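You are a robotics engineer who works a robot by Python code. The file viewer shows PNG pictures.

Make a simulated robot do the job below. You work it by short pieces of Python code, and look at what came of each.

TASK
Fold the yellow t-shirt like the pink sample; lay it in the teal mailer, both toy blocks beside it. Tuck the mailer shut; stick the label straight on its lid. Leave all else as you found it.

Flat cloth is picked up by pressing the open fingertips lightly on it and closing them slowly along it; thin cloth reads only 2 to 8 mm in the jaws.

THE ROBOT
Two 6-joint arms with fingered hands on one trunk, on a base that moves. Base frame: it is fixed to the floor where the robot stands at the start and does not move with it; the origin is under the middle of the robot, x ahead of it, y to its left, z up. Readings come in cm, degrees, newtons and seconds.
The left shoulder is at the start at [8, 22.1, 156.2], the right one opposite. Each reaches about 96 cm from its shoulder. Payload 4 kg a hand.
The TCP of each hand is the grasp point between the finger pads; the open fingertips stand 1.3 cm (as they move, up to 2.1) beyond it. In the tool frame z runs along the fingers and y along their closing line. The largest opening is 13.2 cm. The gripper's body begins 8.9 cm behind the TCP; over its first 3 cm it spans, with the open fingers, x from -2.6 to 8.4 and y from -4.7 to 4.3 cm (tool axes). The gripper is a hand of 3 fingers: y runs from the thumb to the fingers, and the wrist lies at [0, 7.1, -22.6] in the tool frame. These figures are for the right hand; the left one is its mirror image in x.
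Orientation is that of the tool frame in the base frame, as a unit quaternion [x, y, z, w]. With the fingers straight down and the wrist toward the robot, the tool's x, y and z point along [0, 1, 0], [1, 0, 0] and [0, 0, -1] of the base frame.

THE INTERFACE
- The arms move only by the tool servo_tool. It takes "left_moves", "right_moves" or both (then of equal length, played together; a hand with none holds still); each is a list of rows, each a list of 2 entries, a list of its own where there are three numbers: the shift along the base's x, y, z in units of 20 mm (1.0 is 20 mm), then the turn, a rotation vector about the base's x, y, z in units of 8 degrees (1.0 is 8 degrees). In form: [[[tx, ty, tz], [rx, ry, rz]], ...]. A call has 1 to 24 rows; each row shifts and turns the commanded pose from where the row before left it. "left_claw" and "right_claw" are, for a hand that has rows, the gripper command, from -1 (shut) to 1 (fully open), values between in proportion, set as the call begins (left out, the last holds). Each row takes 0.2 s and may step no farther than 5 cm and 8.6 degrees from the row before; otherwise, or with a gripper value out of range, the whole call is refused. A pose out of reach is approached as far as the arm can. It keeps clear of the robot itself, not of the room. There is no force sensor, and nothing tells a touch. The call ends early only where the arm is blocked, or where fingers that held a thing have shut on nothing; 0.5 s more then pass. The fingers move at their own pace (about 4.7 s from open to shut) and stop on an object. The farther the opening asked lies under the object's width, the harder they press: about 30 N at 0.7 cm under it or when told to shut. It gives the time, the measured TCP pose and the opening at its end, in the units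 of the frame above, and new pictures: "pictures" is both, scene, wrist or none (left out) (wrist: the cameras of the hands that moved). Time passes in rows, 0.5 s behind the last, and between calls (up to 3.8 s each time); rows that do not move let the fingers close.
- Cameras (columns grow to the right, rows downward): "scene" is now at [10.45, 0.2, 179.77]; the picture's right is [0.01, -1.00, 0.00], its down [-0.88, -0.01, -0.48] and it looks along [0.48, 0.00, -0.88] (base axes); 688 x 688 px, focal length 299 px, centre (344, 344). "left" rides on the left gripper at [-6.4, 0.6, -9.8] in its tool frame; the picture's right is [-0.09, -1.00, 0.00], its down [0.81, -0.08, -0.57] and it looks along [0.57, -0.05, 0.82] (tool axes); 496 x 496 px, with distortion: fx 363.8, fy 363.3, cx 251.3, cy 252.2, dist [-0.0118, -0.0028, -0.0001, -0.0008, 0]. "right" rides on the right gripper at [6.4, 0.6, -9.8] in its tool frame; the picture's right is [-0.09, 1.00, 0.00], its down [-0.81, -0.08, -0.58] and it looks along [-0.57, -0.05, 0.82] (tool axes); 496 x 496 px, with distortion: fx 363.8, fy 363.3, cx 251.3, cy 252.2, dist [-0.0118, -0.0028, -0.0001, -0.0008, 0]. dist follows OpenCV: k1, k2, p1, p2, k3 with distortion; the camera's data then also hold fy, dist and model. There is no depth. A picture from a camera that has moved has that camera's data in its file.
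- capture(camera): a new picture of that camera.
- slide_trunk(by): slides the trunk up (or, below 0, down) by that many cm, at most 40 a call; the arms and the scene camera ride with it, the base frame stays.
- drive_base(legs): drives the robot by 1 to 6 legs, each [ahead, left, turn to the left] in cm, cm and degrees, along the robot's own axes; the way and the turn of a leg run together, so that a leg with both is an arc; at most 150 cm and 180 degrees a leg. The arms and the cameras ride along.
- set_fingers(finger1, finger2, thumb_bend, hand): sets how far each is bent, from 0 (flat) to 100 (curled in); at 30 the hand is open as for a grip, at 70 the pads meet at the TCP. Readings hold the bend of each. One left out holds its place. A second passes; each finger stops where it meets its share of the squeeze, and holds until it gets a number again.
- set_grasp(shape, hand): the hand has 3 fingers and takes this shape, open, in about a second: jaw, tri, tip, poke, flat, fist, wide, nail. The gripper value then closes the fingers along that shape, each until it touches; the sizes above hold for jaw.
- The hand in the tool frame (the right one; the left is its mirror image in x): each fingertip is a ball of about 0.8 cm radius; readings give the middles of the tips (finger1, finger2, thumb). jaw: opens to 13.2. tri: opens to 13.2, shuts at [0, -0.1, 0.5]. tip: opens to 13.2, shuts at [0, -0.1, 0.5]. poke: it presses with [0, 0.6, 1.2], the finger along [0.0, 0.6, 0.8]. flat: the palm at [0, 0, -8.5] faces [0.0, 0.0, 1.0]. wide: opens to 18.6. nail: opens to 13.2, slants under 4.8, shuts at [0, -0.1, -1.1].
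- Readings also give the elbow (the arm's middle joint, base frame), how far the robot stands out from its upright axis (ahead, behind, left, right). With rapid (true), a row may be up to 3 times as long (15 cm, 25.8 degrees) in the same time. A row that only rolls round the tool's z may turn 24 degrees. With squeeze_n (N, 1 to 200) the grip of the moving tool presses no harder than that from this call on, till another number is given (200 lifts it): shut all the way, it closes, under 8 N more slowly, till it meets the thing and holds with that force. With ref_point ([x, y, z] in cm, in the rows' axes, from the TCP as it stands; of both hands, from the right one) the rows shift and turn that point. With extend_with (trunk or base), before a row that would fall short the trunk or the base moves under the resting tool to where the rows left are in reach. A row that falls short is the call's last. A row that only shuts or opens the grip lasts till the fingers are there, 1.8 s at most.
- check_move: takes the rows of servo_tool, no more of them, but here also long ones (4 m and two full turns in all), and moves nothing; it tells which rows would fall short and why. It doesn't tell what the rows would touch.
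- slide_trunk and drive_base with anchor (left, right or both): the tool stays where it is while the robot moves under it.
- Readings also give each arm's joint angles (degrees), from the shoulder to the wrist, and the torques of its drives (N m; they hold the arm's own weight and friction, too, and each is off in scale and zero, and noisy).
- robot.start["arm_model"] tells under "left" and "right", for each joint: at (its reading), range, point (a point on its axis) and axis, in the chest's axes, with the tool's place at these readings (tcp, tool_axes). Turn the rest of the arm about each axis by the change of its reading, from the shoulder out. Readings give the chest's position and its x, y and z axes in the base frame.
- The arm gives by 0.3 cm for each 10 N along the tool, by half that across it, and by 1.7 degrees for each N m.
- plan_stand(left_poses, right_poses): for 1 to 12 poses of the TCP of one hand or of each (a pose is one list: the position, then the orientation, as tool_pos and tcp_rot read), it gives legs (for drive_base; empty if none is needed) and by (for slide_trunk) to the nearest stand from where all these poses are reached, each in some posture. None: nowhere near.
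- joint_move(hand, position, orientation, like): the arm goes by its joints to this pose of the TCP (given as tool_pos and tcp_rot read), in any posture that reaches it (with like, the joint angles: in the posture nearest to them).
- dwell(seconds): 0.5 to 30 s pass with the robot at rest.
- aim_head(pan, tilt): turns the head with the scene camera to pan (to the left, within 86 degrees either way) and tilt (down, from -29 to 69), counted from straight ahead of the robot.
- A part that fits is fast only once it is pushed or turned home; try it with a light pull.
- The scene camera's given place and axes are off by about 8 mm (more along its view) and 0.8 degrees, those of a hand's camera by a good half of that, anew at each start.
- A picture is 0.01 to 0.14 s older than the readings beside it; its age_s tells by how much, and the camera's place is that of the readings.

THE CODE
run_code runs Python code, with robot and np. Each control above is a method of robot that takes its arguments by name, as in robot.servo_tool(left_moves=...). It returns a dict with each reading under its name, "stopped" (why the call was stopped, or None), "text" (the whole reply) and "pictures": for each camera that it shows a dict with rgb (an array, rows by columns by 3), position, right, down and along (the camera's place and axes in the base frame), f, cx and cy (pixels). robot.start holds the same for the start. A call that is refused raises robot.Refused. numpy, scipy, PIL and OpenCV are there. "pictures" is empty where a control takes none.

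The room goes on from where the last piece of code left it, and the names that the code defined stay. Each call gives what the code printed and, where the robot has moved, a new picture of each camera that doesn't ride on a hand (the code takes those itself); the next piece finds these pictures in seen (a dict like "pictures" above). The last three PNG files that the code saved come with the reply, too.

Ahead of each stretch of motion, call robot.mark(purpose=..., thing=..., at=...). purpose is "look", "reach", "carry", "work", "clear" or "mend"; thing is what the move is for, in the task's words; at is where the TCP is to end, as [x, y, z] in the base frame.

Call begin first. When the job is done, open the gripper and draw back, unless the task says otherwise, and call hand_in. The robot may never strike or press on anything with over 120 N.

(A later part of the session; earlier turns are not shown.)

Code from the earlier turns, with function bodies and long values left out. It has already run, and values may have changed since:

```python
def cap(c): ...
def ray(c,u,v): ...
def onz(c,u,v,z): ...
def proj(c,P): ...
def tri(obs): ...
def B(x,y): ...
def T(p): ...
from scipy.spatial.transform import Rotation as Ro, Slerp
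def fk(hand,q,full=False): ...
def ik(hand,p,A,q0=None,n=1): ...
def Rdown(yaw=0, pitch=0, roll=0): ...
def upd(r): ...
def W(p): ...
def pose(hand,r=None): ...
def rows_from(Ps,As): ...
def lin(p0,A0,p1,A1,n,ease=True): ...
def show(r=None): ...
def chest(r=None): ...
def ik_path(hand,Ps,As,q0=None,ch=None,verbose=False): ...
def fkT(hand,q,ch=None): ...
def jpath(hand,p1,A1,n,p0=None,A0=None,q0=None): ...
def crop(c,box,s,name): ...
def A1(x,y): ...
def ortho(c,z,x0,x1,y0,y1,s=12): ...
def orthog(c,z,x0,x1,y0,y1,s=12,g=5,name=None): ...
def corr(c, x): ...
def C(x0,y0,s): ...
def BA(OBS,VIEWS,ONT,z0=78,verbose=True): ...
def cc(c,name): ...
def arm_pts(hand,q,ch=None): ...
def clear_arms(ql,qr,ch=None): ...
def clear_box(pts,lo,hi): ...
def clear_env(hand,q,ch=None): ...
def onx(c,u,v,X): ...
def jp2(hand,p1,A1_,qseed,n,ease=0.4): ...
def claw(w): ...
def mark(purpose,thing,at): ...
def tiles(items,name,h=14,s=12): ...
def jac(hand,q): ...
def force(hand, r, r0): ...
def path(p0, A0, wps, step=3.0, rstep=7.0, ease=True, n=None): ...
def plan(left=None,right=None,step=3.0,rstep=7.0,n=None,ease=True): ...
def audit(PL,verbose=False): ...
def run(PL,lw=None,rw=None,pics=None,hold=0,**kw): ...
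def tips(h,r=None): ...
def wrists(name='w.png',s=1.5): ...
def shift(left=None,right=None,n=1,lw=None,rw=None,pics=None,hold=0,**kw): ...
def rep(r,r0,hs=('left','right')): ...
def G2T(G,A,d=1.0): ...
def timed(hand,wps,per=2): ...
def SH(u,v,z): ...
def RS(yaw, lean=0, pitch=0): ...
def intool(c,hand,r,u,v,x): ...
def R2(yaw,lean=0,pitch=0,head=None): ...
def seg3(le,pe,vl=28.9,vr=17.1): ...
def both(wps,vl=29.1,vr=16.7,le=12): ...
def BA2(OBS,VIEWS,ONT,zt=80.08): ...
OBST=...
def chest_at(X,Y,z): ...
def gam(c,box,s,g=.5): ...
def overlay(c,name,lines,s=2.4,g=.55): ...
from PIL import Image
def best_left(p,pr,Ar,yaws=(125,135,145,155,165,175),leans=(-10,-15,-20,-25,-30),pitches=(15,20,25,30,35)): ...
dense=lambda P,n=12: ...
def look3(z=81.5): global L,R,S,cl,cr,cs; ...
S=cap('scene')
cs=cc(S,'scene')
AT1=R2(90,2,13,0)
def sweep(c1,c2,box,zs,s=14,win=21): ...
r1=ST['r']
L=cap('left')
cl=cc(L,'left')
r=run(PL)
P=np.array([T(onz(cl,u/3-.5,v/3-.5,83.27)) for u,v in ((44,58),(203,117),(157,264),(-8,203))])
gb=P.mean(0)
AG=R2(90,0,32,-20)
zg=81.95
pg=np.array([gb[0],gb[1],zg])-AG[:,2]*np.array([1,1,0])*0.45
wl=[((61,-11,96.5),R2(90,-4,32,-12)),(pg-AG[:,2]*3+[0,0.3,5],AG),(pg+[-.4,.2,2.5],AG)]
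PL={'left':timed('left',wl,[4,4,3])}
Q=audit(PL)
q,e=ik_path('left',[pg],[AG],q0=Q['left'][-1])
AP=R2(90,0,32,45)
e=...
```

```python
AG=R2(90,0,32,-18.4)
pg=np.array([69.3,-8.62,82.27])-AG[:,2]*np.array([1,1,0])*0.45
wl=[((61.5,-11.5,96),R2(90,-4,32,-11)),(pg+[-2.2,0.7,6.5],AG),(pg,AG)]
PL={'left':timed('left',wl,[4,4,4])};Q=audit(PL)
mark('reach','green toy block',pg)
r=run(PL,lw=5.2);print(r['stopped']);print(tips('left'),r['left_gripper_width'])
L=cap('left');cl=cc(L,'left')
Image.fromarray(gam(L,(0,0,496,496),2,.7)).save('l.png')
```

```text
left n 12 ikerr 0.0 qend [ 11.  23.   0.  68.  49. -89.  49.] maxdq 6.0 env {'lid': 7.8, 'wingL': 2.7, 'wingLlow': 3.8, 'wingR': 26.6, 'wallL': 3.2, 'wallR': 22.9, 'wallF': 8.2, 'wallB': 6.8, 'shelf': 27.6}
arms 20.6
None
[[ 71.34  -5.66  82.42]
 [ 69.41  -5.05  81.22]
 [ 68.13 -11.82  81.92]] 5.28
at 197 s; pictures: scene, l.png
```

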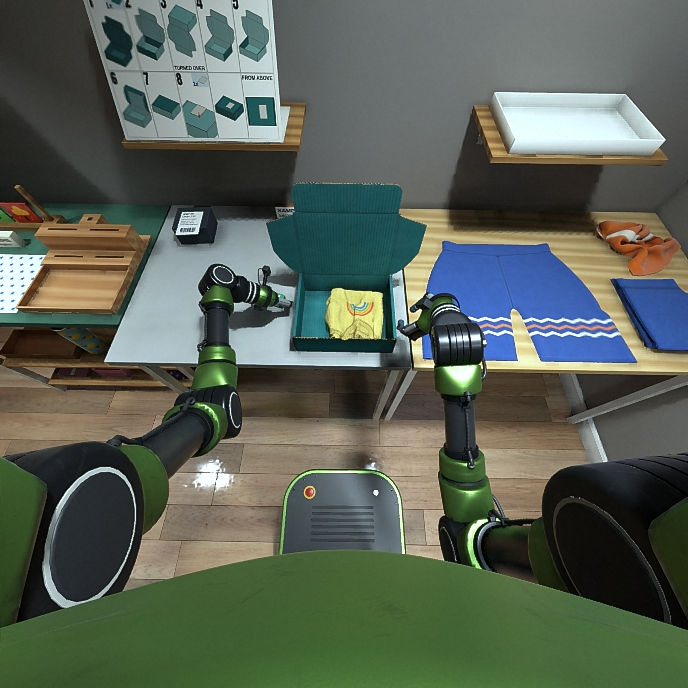

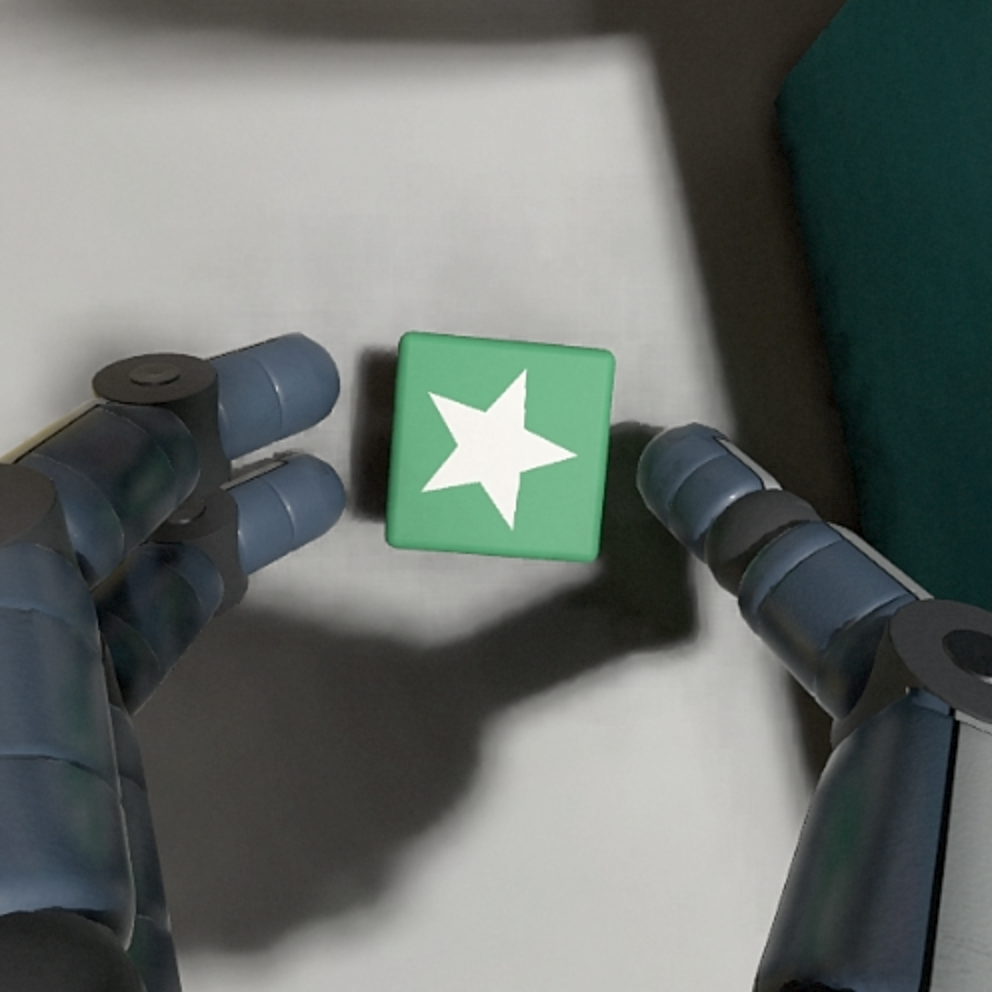

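```python
r=shift(left=(0,0,0),n=1,lw=0,hold=2,squeeze_n=12);print(r['stopped'],r['left_gripper_width'],r['left_bend'])
AP=R2(90,0,32,45)
pp=np.array([68.3,-21.3,82.6])
wl=[((68.2,-8.4,87.5),R2(90,0,32,-12)),((66.5,-12.5,93.3),R2(90,0,32,10)),((66.8,-20.3,92.8),R2(90,0,32,40)),((68.0,-21.3,86.5),AP),(pp,AP)]
PL={'left':timed('left',wl,[3,3,4,3,4])};Q=audit(PL)
if 2.8<r['left_gripper_width']<3.5:
    mark('carry','green toy block',pp)
    r=run(PL);print(r['stopped'],r['left_gripper_width']);show()
    L=cap('left');cl=cc(L,'left')
    Image.fromarray(gam(L,(0,0,496,496),2,.6)).save('l.png')
```

```text
None 3.12 [61.0, 61.0, 61.0]
left n 17 ikerr 0.0 qend [-20.  18.   0.  77.  -8. -46. 146.] maxdq 12.0 env {'lid': 3.7, 'wingL': 2.6, 'wingLlow': 3.8, 'wingR': 15.7, 'wallL': 2.0, 'wallR': 13.6, 'wallF': 7.0, 'wallB': 3.7, 'shelf': 26.7}
arms 13.9
STOPPED: stopped in row 8 (left hand): the held thing left the tool; the commanded pose is now the measured one
stopped in row 8 (left hand): the held thing left the tool; the commanded pose is now the measured one 0.68
t 200.9 base [  0.74 -29.72] 25.1 chest z 137.2
left [ 66.57 -14.79  93.26] z [ 0.51  0.17 -0.85] y [-0.32  0.95 -0.  ] w 0.68 q [-5.1, 12.6, 0.0, 102.4, 26.6, -72.5, 103.5]
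right [ 52.01 -46.    98.94] z [ 0.48  0.28 -0.83] y [-0.82  0.48 -0.31] w 2.8 q [-6.6, -10.9, 0.0, 134.9, -12.9, -61.2, -137.6]
at 201 s; pictures: scene, l.png
```

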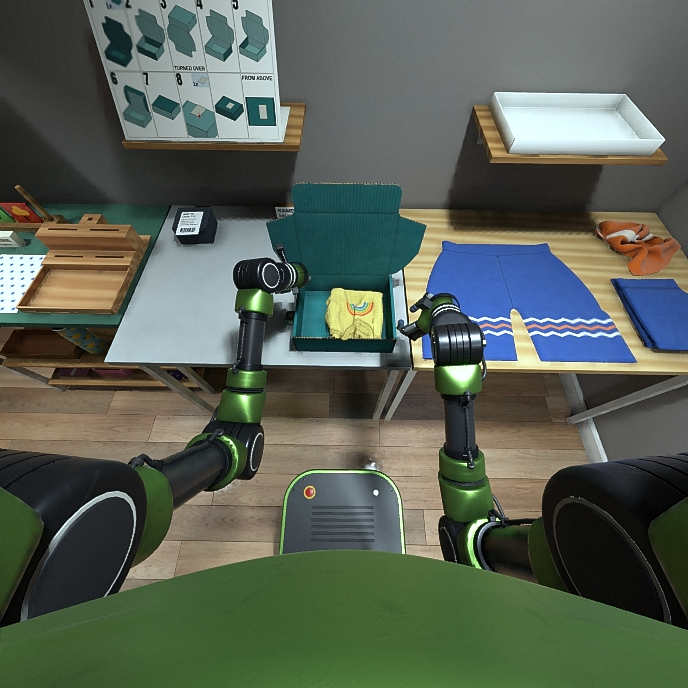

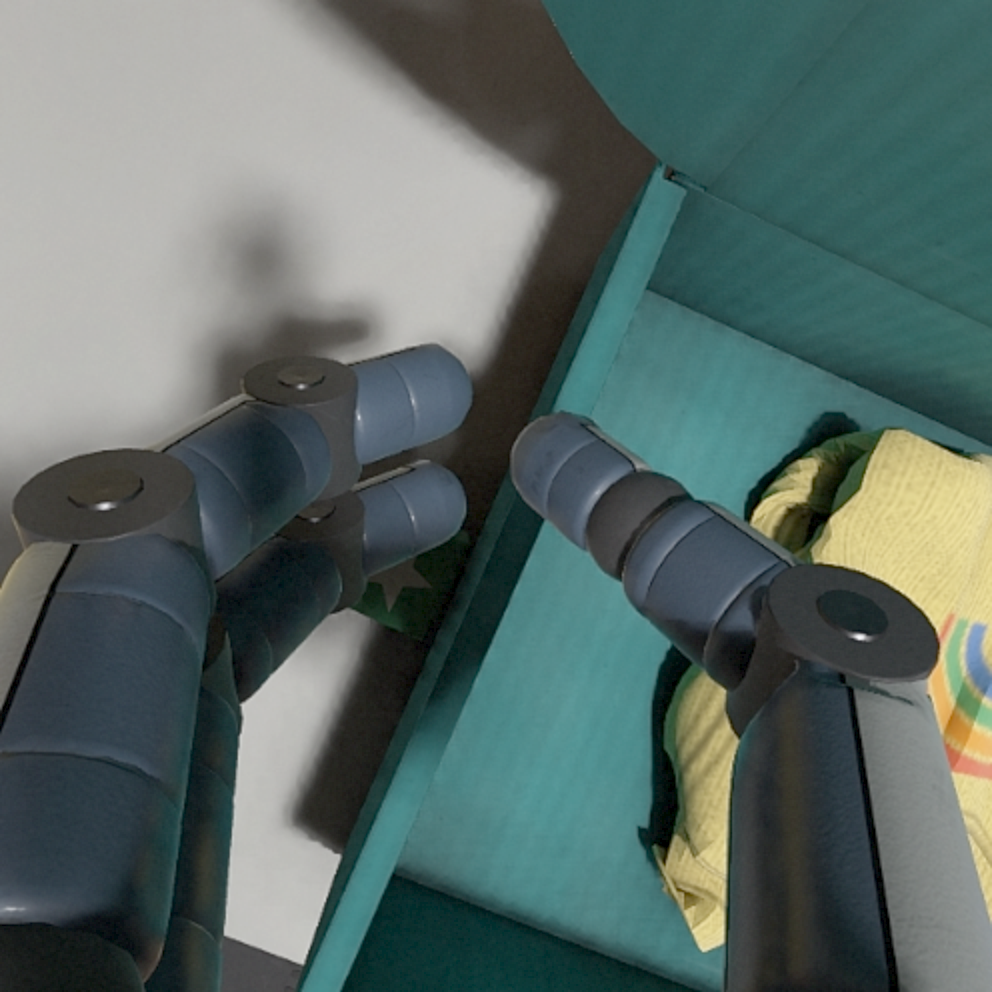

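```python
print(r['text'][:1500])
S=cap('scene');cs=cc(S,'scene');L=cap('left');cl=cc(L,'left');L45=L
Image.fromarray(gam(S,(265,290,325,360),14,.5)).save('s.png')
Image.fromarray(gam(L,(150,230,270,350),8,.4)).save('l.png')
Image.fromarray(np.hstack([np.clip(255*(orthog(c,83.27,55,72,-22,-6,45,g=1)/255.)**.5,0,255).astype(np.uint8) for c in (cs,cl)])).save('o.png')
print(T(L['position']))
```

```text
t: 200.9
left_tool_pos: [66.45, 15.31, 93.26]
left_tcp_rot: [-0.359, 0.891, 0.103, 0.258]
left_gripper_width: 0.68
left_shape: jaw
left_bend: [68.0, 68.0, 68.0]
left_fingertips: [[-1.19, 1.27, 0.48], [1.22, 1.15, 0.53], [-0.02, -1.28, 0.36]]
left_joint angles: [-5.1, 12.6, 0.0, 102.4, 26.6, -72.5, 103.5]
left_joint torques: [-0.2, 12.61, -0.72, 9.93, 0.09, 0.66, -0.14]
left_elbow: [22.1, 0.7, 101.4]
right_tool_pos: [66.75, -19.13, 98.94]
right_tcp_rot: [-0.677, 0.678, 0.054, 0.283]
right_gripper_width: 2.8
right_shape: jaw
right_bend: [62.0, 62.0, 62.0]
right_fingertips: [[1.21, 2.26, 0.56], [-1.17, 2.18, 0.55], [-0.03, -2.33, 0.46]]
right_joint angles: [-6.6, -10.9, 0.0, 134.9, -12.9, -61.2, -137.6]
right_joint torques: [-0.56, 5.83, 1.1, 7.26, -0.14, 0.69, 0.13]
right_elbow: [27.0, -45.1, 99.7]
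left joints allow a turn about the tool's z of: [70.0, -50.0]
trunk travel left (down, up): [-62.5, 21.5]
robot x, y, heading: [13.46, -26.51, 25.1]
stands out: [68.0, 29.0, 30.0, 30.0]
chest position: [13.44, -26.71, 137.2]
chest axes: [[0.9033, 0.4291, -0.0019], [-0.4291, 0.9033, 0.0002], [0.0018, 0.0006, 1.0]]
head pan, tilt: [0.5, 61.4]
stopped in row 8 (left hand): the held thing left the tool; the commanded pose is now the measured one
[ 66.52 -14.15 104.94]
at 201 s; pictures: s.png, l.png, o.png
```

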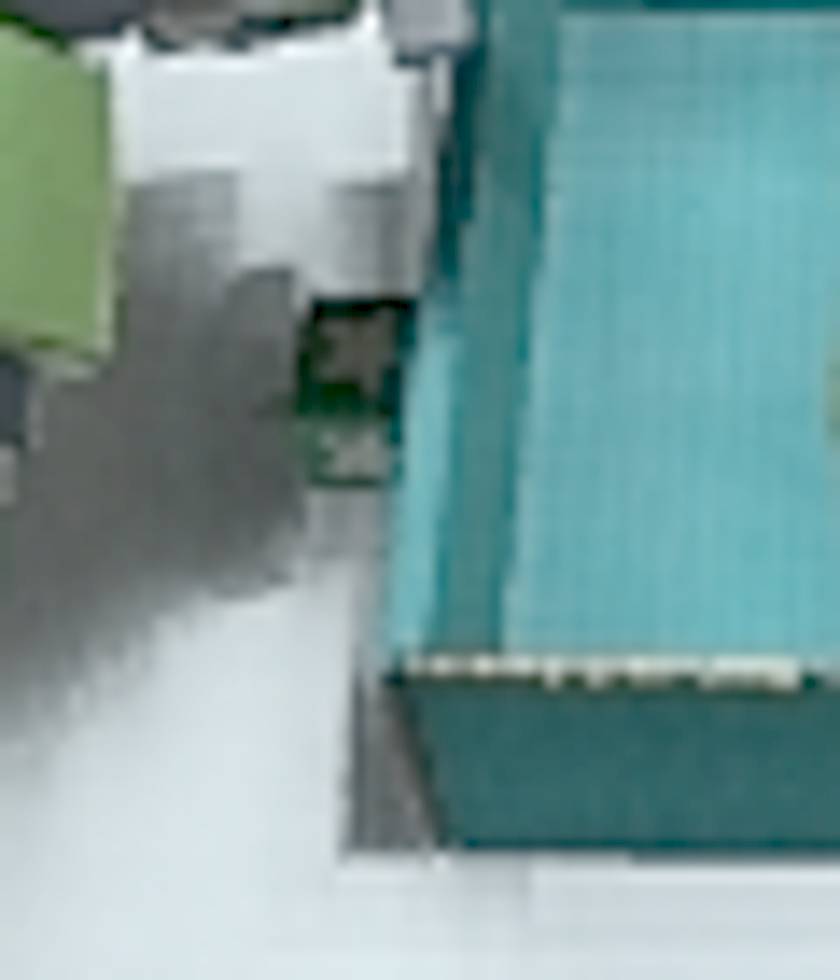

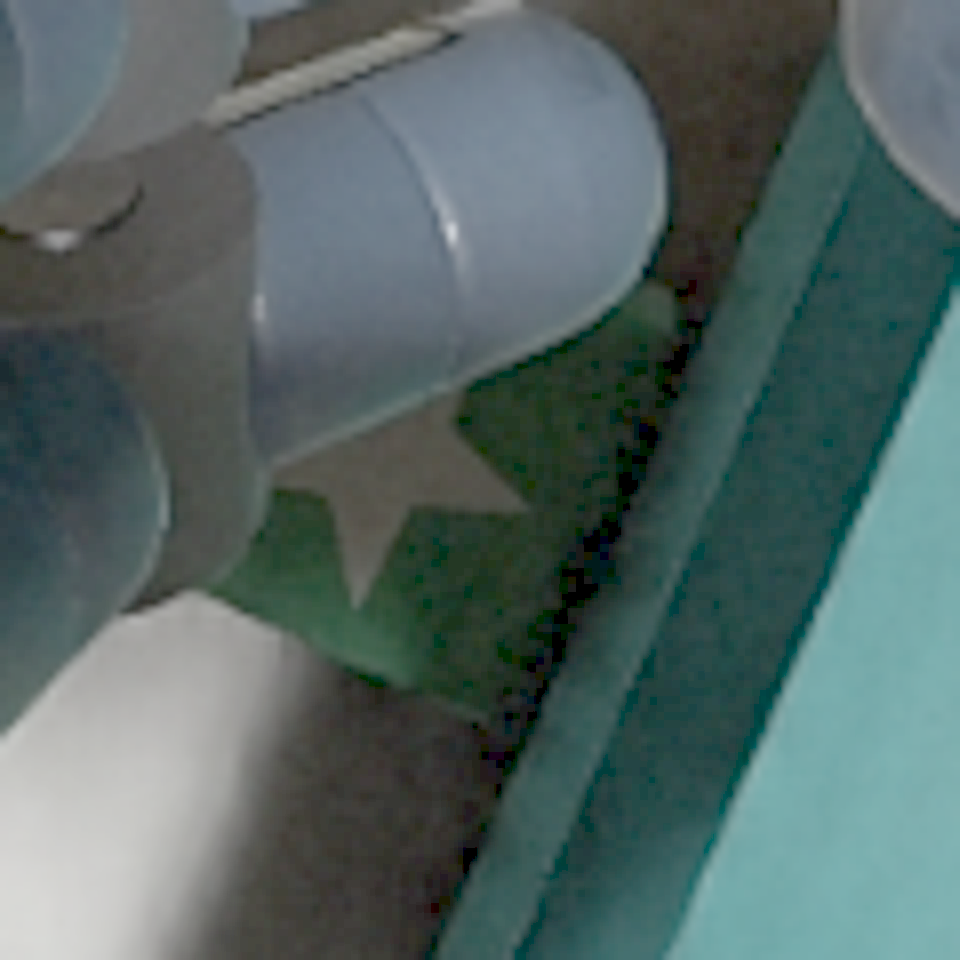

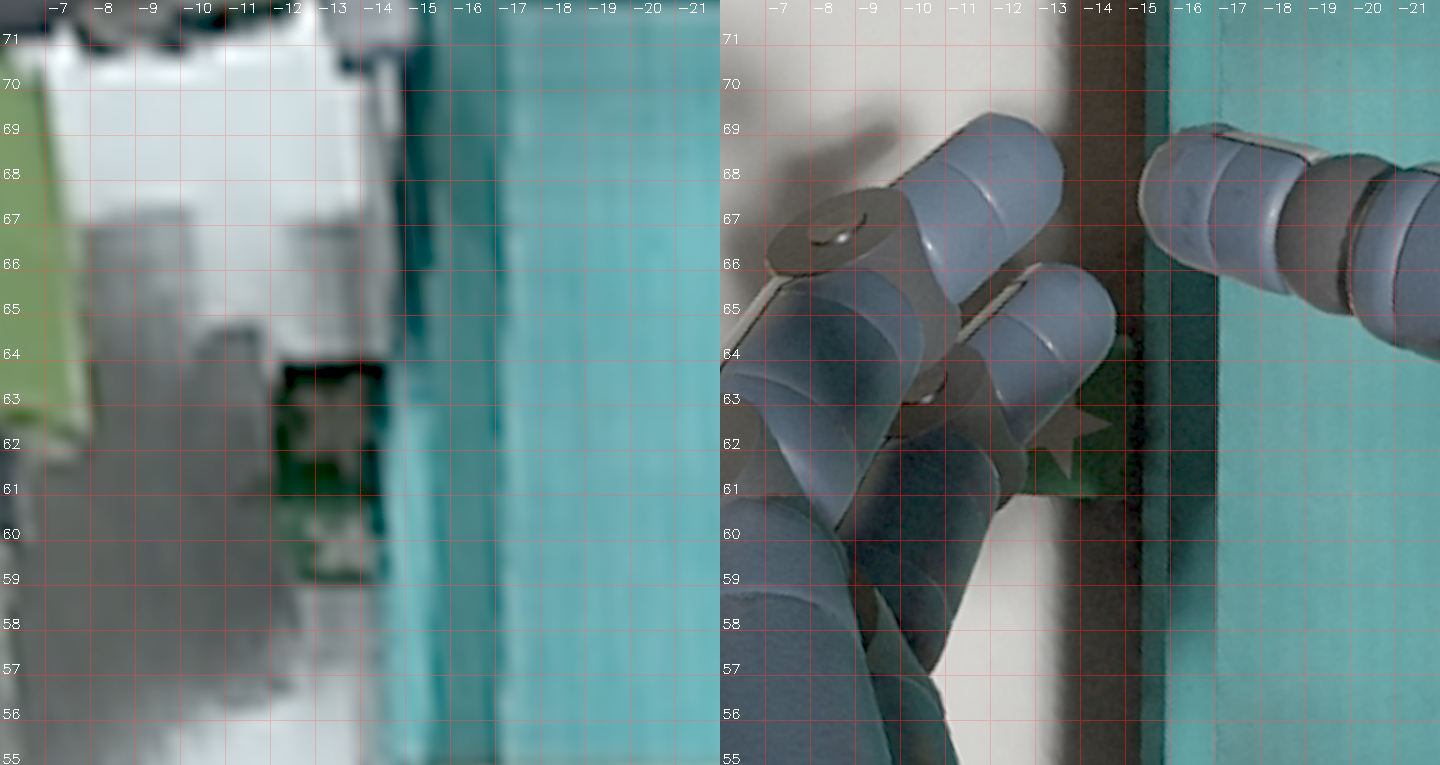

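```python
pb=np.array([62.65,-13.45,81.95])
for hd,pt,ln in ((-90,35,0),(-90,45,0),(-90,35,8),(-90,45,8),(-90,55,0),(-85,45,5)):
    A=R2(90,ln,pt,hd);p=pb-A[:,2]*.45
    Ps,As=timed('left',[((64,-9,92),R2(90,0,35,-35)),(p,A)],[6,8])
    Q,E=ik_path('left',Ps,As);print(hd,pt,ln,Q[-1].round(),E.max().round(2),clear_env('left',Q[-1]))
for ln in (-15,-25,-35):
    A=R2(180,ln,5,0);p=pb-A[:,2]*.45
    Ps,As=timed('left',[((64,-9,92),R2(145,-15,20,0)),(p,A)],[6,8])
    Q,E=ik_path('left',Ps,As);print(180,ln,Q[-1].round(),E.max().round(2),clear_env('left',Q[-1]))
```

```text
-90 35 0 [   7.   51.    0.   18.   23. -115.  -19.] 5.36 {'lid': 8.4, 'wingL': 4.2, 'wingLlow': 6.5, 'wingR': 29.9, 'wallL': 0.6, 'wallR': 28.1, 'wallF': 7.4, 'wallB': 7.5, 'shelf': 21.6}
-90 45 0 [  10.   52.    0.   12.   28. -113.  -27.] 5.05 {'lid': 9.5, 'wingL': 7.4, 'wingLlow': 7.5, 'wingR': 31.4, 'wallL': 0.5, 'wallR': 28.0, 'wallF': 7.0, 'wallB': 8.6, 'shelf': 23.5}
-90 35 8 [   8.   42.    0.   35.   27. -115.  -16.] 4.52 {'lid': 8.4, 'wingL': 5.7, 'wingLlow': 6.5, 'wingR': 30.1, 'wallL': 0.6, 'wallR': 28.1, 'wallF': 7.7, 'wallB': 7.3, 'shelf': 23.6}
-90 45 8 [  11.   43.    0.   29.   33. -115.  -23.] 4.15 {'lid': 9.5, 'wingL': 8.8, 'wingLlow': 7.4, 'wingR': 31.3, 'wallL': 0.7, 'wallR': 28.2, 'wallF': 7.4, 'wallB': 8.4, 'shelf': 25.2}
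-90 55 0 [  12.   50.    0.   12.   33. -115.  -33.] 4.75 {'lid': 10.7, 'wingL': 10.1, 'wingLlow': 8.7, 'wingR': 31.4, 'wallL': 0.3, 'wallR': 27.8, 'wallF': 6.3, 'wallB': 9.8, 'shelf': 25.8}
-85 45 5 [  11.   43.    0.   28.   35. -115.  -19.] 4.0 {'lid': 9.6, 'wingL': 9.0, 'wingLlow': 7.5, 'wingR': 31.3, 'wallL': 0.7, 'wallR': 28.2, 'wallF': 7.3, 'wallB': 8.5, 'shelf': 25.4}
180 -15 [  3.  11.   0.  87.  22. -54. 172.] 2.74 {'lid': 8.9, 'wingL': 8.2, 'wingLlow': 7.3, 'wingR': 31.7, 'wallL': 1.6, 'wallR': 29.1, 'wallF': 6.4, 'wallB': 8.1, 'shelf': 34.0}
180 -25 [  6.  12.   0.  85.  31. -54. 172.] 1.08 {'lid': 9.0, 'wingL': 8.3, 'wingLlow': 7.3, 'wingR': 31.7, 'wallL': 1.0, 'wallR': 28.5, 'wallF': 6.4, 'wallB': 8.2, 'shelf': 34.1}
180 -35 [ 10.  13.   0.  81.  42. -55. 170.] 0.0 {'lid': 9.3, 'wingL': 8.7, 'wingLlow': 7.4, 'wingR': 31.3, 'wallL': 0.6, 'wallR': 28.1, 'wallF': 6.5, 'wallB': 8.4, 'shelf': 34.4}
at 201 s; pictures: none, as the robot has not moved
```

```python
AG=R2(176,-33,6,0)
pb=np.array([62.65,-13.55,81.95]);pg=pb-AG[:,2]*.45
wl=[((63.5,-10.5,92),R2(145,-18,18,0)),(pg-AG[:,2]*4.5,AG)]
PL={'left':timed('left',wl,[6,6])};Q=audit(PL);print(Q['left'][:,6].round())
r=robot.check_move(left_moves=rows_from(*PL['left']));print(r['text'][:100])
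if r['text'].startswith('every row'):
    mark('mend','green toy block',pg)
    r=run(PL,lw=5.6);print(r['stopped'],r['left_gripper_width']);show()
    L=cap('left');cl=cc(L,'left');L46=L
    Image.fromarray(gam(L,(0,0,496,496),2.4,.55)).save('l.png')
```

```text
left n 12 ikerr 0.0 qend [ 12.  12.   0.  88.  43. -61. 167.] maxdq 7.0 env {'lid': 5.8, 'wingL': 5.3, 'wingLlow': 5.6, 'wingR': 24.3, 'wallL': 2.9, 'wallR': 24.5, 'wallF': 7.9, 'wallB': 7.2, 'shelf': 27.0}
arms 24.8
[103. 108. 113. 117. 122. 127. 132. 138. 144. 150. 156. 162. 167.]
every row is in reach
left fingertips at the last pose, as now bent (base frame): [[59.7, 17.4, 84.8
None 5.52
t 203.9 base [  0.74 -29.72] 25.1 chest z 137.2
left [ 62.23 -10.83  86.05] z [ 0.08 -0.55 -0.83] y [-0.99  0.06 -0.14] w 5.52 q [12.3, 11.9, 0.0, 88.9, 42.6, -61.6, 166.9]
right [ 52.02 -45.95  98.95] z [ 0.48  0.28 -0.83] y [-0.82  0.48 -0.31] w 2.8 q [-6.6, -10.9, 0.0, 135.0, -12.8, -61.2, -137.6]
at 204 s; pictures: scene, l.png
```

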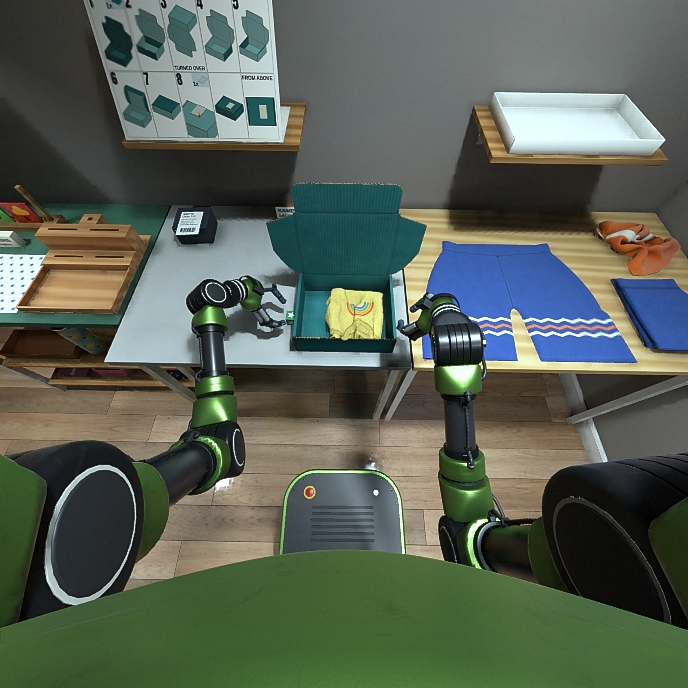

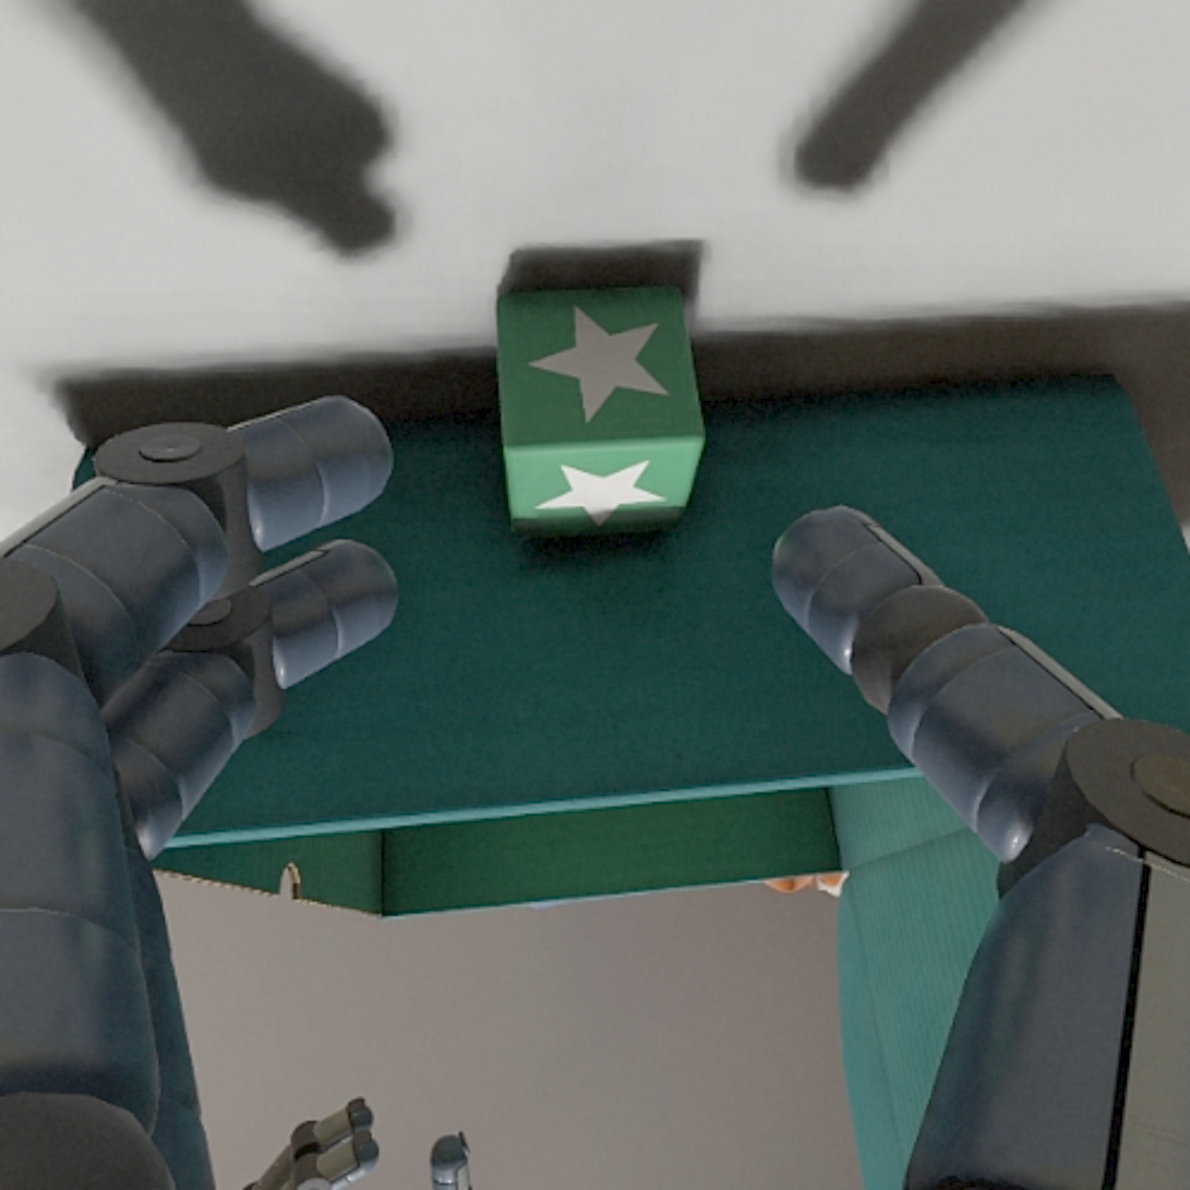

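```python
f=C(0,0,2.4)
print('top',[T(onz(cl,*f(*uv),83.3)) for uv in ((503,448),(704,435),(513,536),(680,526))])
print('bot',[T(onz(cl,*f(*uv),80.1)) for uv in ((498,295),(681,286))])
print('wall',[T(onz(cl,*f(*uv),80.1)) for uv in ((420,422),(760,400),(1112,376))])
A=AG;p=pg
for t in ([-1.2,2.4,.5],[1.2,2.4,.5],[0,-2.4,.4]): print(p+A@np.array(t))
```

```text
top [array([ 60.85, -11.82,  83.3 ]), array([ 64.17, -11.85,  83.3 ]), array([ 60.76, -15.01,  83.3 ]), array([ 64.09, -15.13,  83.3 ])]
bot [array([ 60.92, -11.87,  80.1 ]), array([ 64.2 , -11.92,  80.1 ])]
wall [array([ 58.88, -15.59,  80.1 ]), array([ 66.32, -15.63,  80.1 ]), array([ 74.39, -15.6 ,  80.1 ])]
[ 60.43 -12.43  80.93]
[ 60.13 -14.44  82.21]
[ 65.02 -13.66  82.33]
at 204 s; pictures: none, as the robot has not moved
```

```python
AG=R2(180,-35,2,-6)
pb=np.array([62.5,-13.55,81.95]);pg=pb-AG[:,2]*.47
for t in ([-1.2,2.4,.5],[1.2,2.4,.5],[0,-2.4,.4]): print(pg+AG@np.array(t))
PL={'left':timed('left',[(pg,AG)],[5])};Q=audit(PL);print(Q['left'][:,6].round())
r=robot.check_move(left_moves=rows_from(*PL['left']));print(r['text'][:100])
if r['text'].startswith('every row'):
    mark('mend','green toy block',pg)
    r=run(PL,lw=4.6);print(r['stopped'],r['left_gripper_width']);print(tips('left'))
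    La=cap('left')
    r=shift(left=(0,0,0),n=1,lw=0,hold=4,squeeze_n=4);print(r['stopped'],r['left_gripper_width'],r['left_bend'],r['left_fingertips'])
    L=cap('left');cl=cc(L,'left')
    Image.fromarray(np.hstack([gam(La,(100,100,400,330),3,.55),gam(L,(100,100,400,330),3,.55)])).save('l.png')
```

```text
[ 60.24 -12.34  81.15]
[ 59.99 -14.29  82.53]
[ 64.89 -13.76  82.09]
left n 5 ikerr 0.0 qend [ 10.  16.   0.  77.  44. -61. 166.] maxdq 2.0 env {'lid': 8.7, 'wingL': 7.6, 'wingLlow': 7.0, 'wingR': 31.2, 'wallL': 0.5, 'wallR': 28.0, 'wallF': 7.0, 'wallB': 7.9, 'shelf': 33.0}
arms 31.2
[167. 167. 167. 167. 166. 166.]
every row is in reach
left fingertips at the last pose, as now bent (base frame): [[58.5, 14.4, 81.1
None 4.56
[[ 59.49 -12.33  81.09]
 [ 59.23 -14.17  82.46]
 [ 65.67 -13.82  82.22]]
None 3.2 [61.0, 62.0, 60.0] [[-1.15, 2.26, 0.47], [1.12, 2.18, 0.51], [-0.02, -2.48, 0.4]]
at 207 s; pictures: scene, l.png
```

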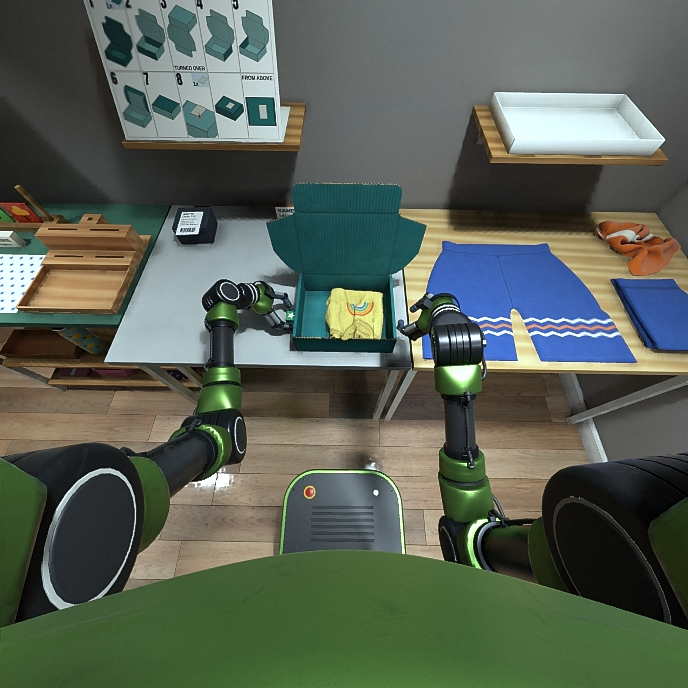

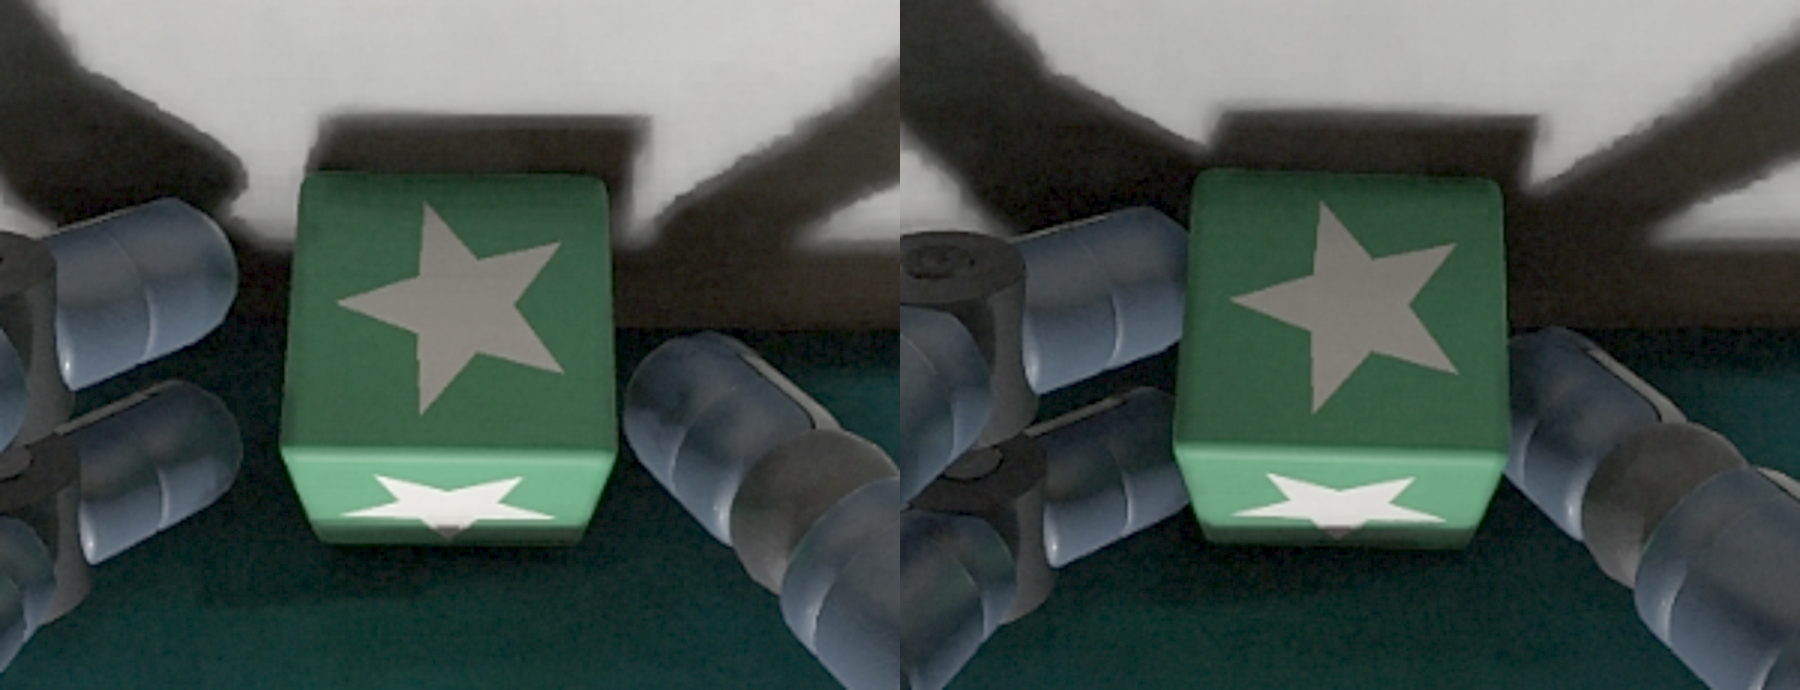

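```python
Lb=L
mark('carry','green toy block',(67.5,-21.5,83))
r=shift(left=(0,0.9,2.4),n=3);print(r['stopped'],r['left_gripper_width'],r['left_bend'],r['left_fingertips'])
L=cap('left');cl=cc(L,'left')
Image.fromarray(np.hstack([gam(Lb,(100,100,400,330),3,.55),gam(L,(100,100,400,330),3,.55)])).save('l.png')
# block corners in the tool frame
blk=np.array([[sx*1.63,sy*1.63,sz*1.6] for sx in(-1,1) for sy in(-1,1) for sz in(-1,1)])+[62.5,-13.48,81.7]
blkT=(blk-pg)@AG
for A in (R2(180,-8,8,-25),R2(180,-5,10,-30),R2(180,0,10,-35),R2(180,0,10,-45),R2(180,5,10,-45)):
    p=np.array([67.5,-21.3,83]);q,e=ik_path('left',[p],[A]);b=p+blkT@A.T
    print(q.round(),e.round(2),clear_env('left',q[0]),b.min(0),b.max(0))
```

```text
None 3.2 [61.0, 62.0, 60.0] [[-1.15, 2.26, 0.47], [1.12, 2.18, 0.51], [-0.02, -2.48, 0.4]]
[[ -7.  22.   0.  75.  24. -54. 158.]] [0.] {'lid': 2.3, 'wingL': 3.1, 'wingLlow': 2.4, 'wingR': 20.1, 'wallL': 0.0, 'wallR': 19.7, 'wallF': 10.0, 'wallB': 2.3, 'shelf': 28.8} [ 65.29 -23.77  79.97] [ 69.94 -18.7   84.73]
[[ -7.  21.   0.  76.  27. -53. 151.]] [0.] {'lid': 2.7, 'wingL': 2.9, 'wingLlow': 2.4, 'wingR': 19.9, 'wallL': -0.1, 'wallR': 19.3, 'wallF': 9.9, 'wallB': 2.7, 'shelf': 29.3} [ 65.2  -23.83  79.89] [ 70.11 -18.61  84.82]
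[[ -8.  20.   0.  78.  25. -54. 146.]] [0.] {'lid': 2.8, 'wingL': 2.6, 'wingLlow': 2.3, 'wingR': 19.4, 'wallL': 0.0, 'wallR': 18.8, 'wallF': 9.9, 'wallB': 3.0, 'shelf': 29.4} [ 65.14 -23.89  79.85] [ 70.25 -18.49  84.89]
[[ -6.  22.   0.  75.  34. -59. 133.]] [0.] {'lid': 1.7, 'wingL': 1.6, 'wingLlow': 1.2, 'wingR': 19.2, 'wallL': -0.5, 'wallR': 18.5, 'wallF': 10.3, 'wallB': 3.2, 'shelf': 28.5} [ 64.99 -23.92  79.85] [ 70.43 -18.53  84.89]
[[ -8.  20.   0.  78.  29. -56. 134.]] [0.] {'lid': 2.1, 'wingL': 2.1, 'wingLlow': 1.9, 'wingR': 19.0, 'wallL': -0.2, 'wallR': 18.2, 'wallF': 10.0, 'wallB': 3.5, 'shelf': 28.8} [ 65.04 -23.92  79.83] [ 70.45 -18.44  84.96]
at 209 s; pictures: scene, l.png
```

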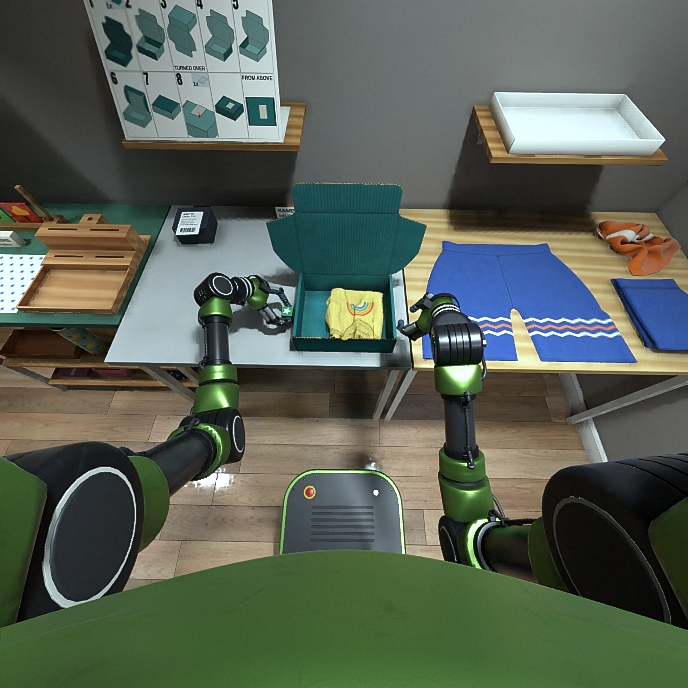

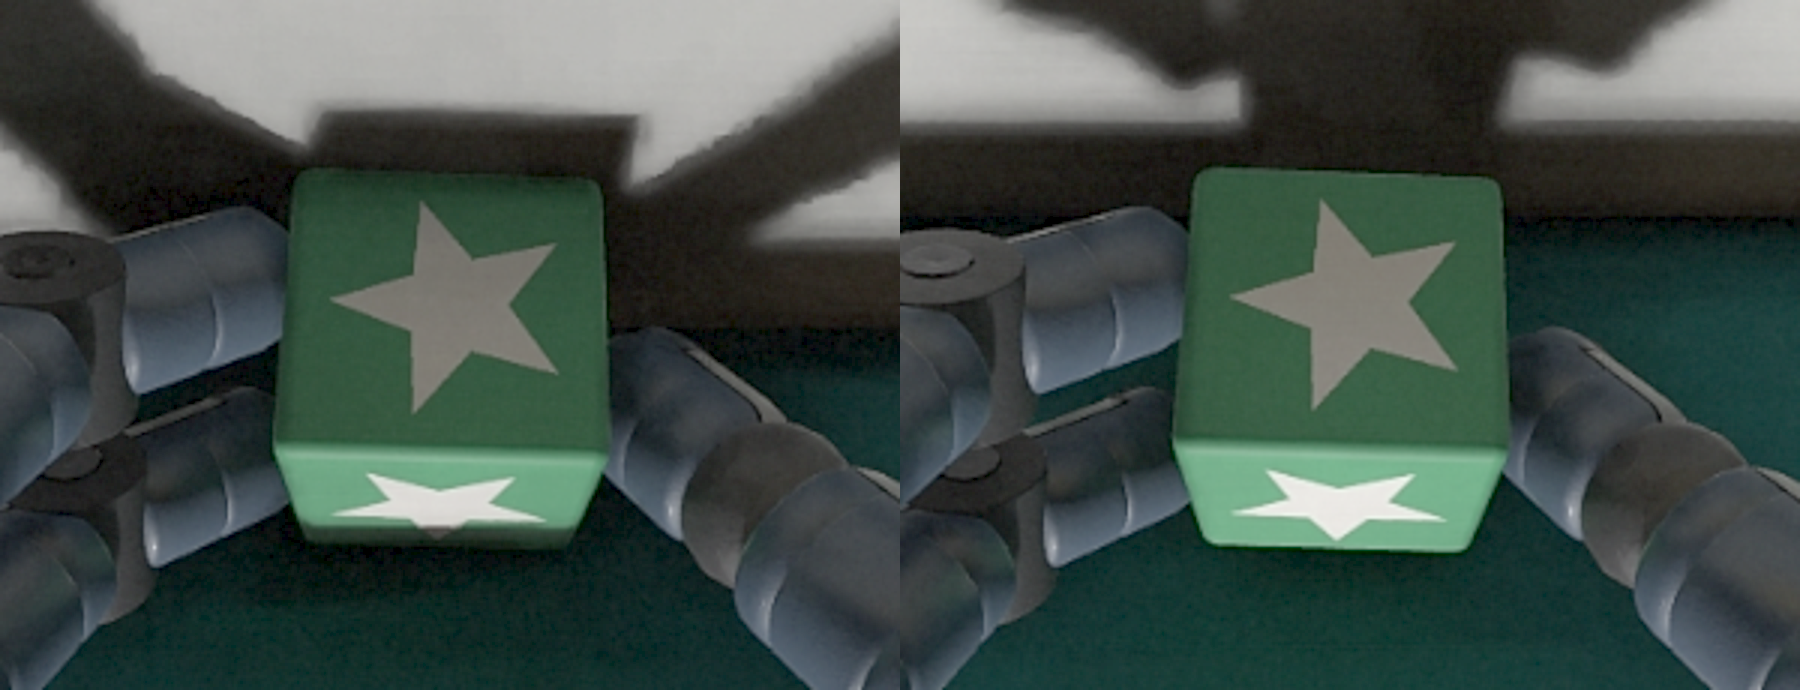

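```python
AP=R2(90,0,48,42)
b=blkT@AP.T
pp=np.array([68.0-b[:,0].mean(),-21.0-b[:,1].mean(),80.52-b[:,2].min()]);print(pp,(pp+b).min(0),(pp+b).max(0))
for t in ([-1.2,2.4,.5],[1.2,2.4,.5],[0,-2.4,.4]): print(pp+AP@np.array(t))
p0,A0=pose('left')
sl=Slerp([0,1],Ro.from_matrix([A0,AP]));Am=lambda t:sl(t).as_matrix()
wl=[((63,-11.8,90),Am(.2)),((64,-14.5,93.8),Am(.48)),((66,-20.3,93),Am(.8)),(pp+[-.6,-.3,4.5],AP),(pp,AP)]
PL={'left':timed('left',wl,[3,4,4,4,4])};Q=audit(PL);print(Q['left'][:,6].round())
print([round(float(clear_box(np.c_[p+blkT@A.T,np.zeros(8)],*OBST['wallL'])),1) for p,A in zip(*PL['left'])])
r=robot.check_move(left_moves=rows_from(*PL['left']));print(r['text'][:100])
```

```text
[ 67.56 -21.42  82.76] [ 65.69 -23.51  80.52] [ 70.31 -18.49  84.45]
[ 66.83 -18.85  83.32]
[ 65.63 -19.92  81.54]
[ 69.39 -23.    82.49]
left n 19 ikerr 0.0 qend [-25.  13.   0.  77. -28. -36. 153.] maxdq 6.0 env {'lid': 5.3, 'wingL': 6.4, 'wingLlow': 6.6, 'wingR': 16.0, 'wallL': 1.4, 'wallR': 11.6, 'wallF': 2.7, 'wallB': 4.6, 'shelf': 28.5}
arms 10.2
[169. 168. 167. 166. 164. 162. 160. 158. 156. 154. 152. 150. 149. 148.
 148. 148. 150. 151. 152. 153.]
[1.4, 1.7, 2.0, 2.4, 2.4, 2.5, 2.9, 2.8, 2.4, 2.2, 2.3, 2.6, 2.4, 2.4, 2.2, 2.0, 2.0, 2.0, 1.9, 1.7]
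every row is in reach
left fingertips at the last pose, as now bent (base frame): [[68.5, 11.7, 83.3
at 209 s; pictures: scene
```

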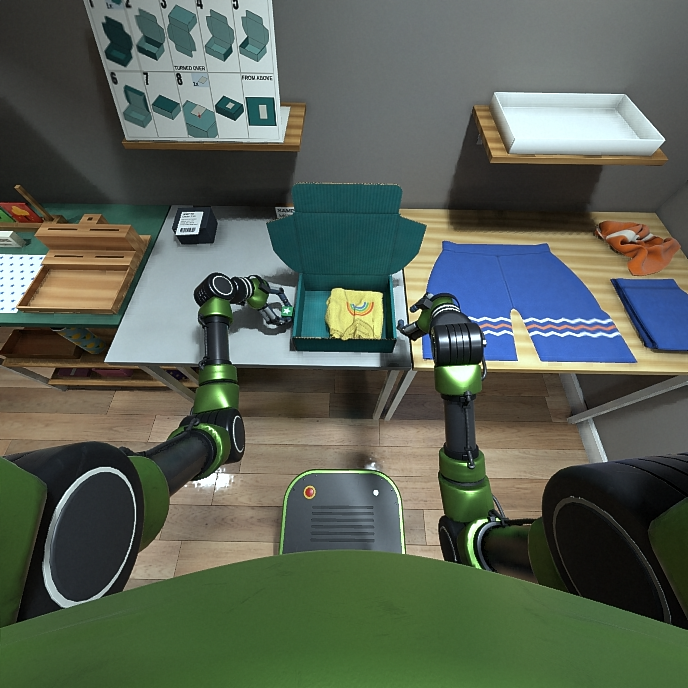

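```python
mark('carry','green toy block',pp)
r=run(PL);print(r['stopped'],r['left_gripper_width']);show()
L=cap('left');cl=cc(L,'left')
Image.fromarray(gam(L,(0,0,496,496),2,.55)).save('l.png')
```

```text
None 3.12
t 212.9 base [  0.74 -29.72] 25.1 chest z 137.2
left [ 67.5  -21.48  82.76] z [ 0.55  0.5  -0.67] y [-0.67  0.74  0.  ] w 3.12 q [-25.1, 12.6, 0.0, 78.0, -27.8, -36.2, 153.1]
right [ 52.02 -46.02  98.94] z [ 0.48  0.28 -0.83] y [-0.82  0.48 -0.31] w 2.8 q [-6.6, -10.9, 0.0, 135.0, -12.8, -61.2, -137.6]
at 213 s; pictures: scene, l.png
```

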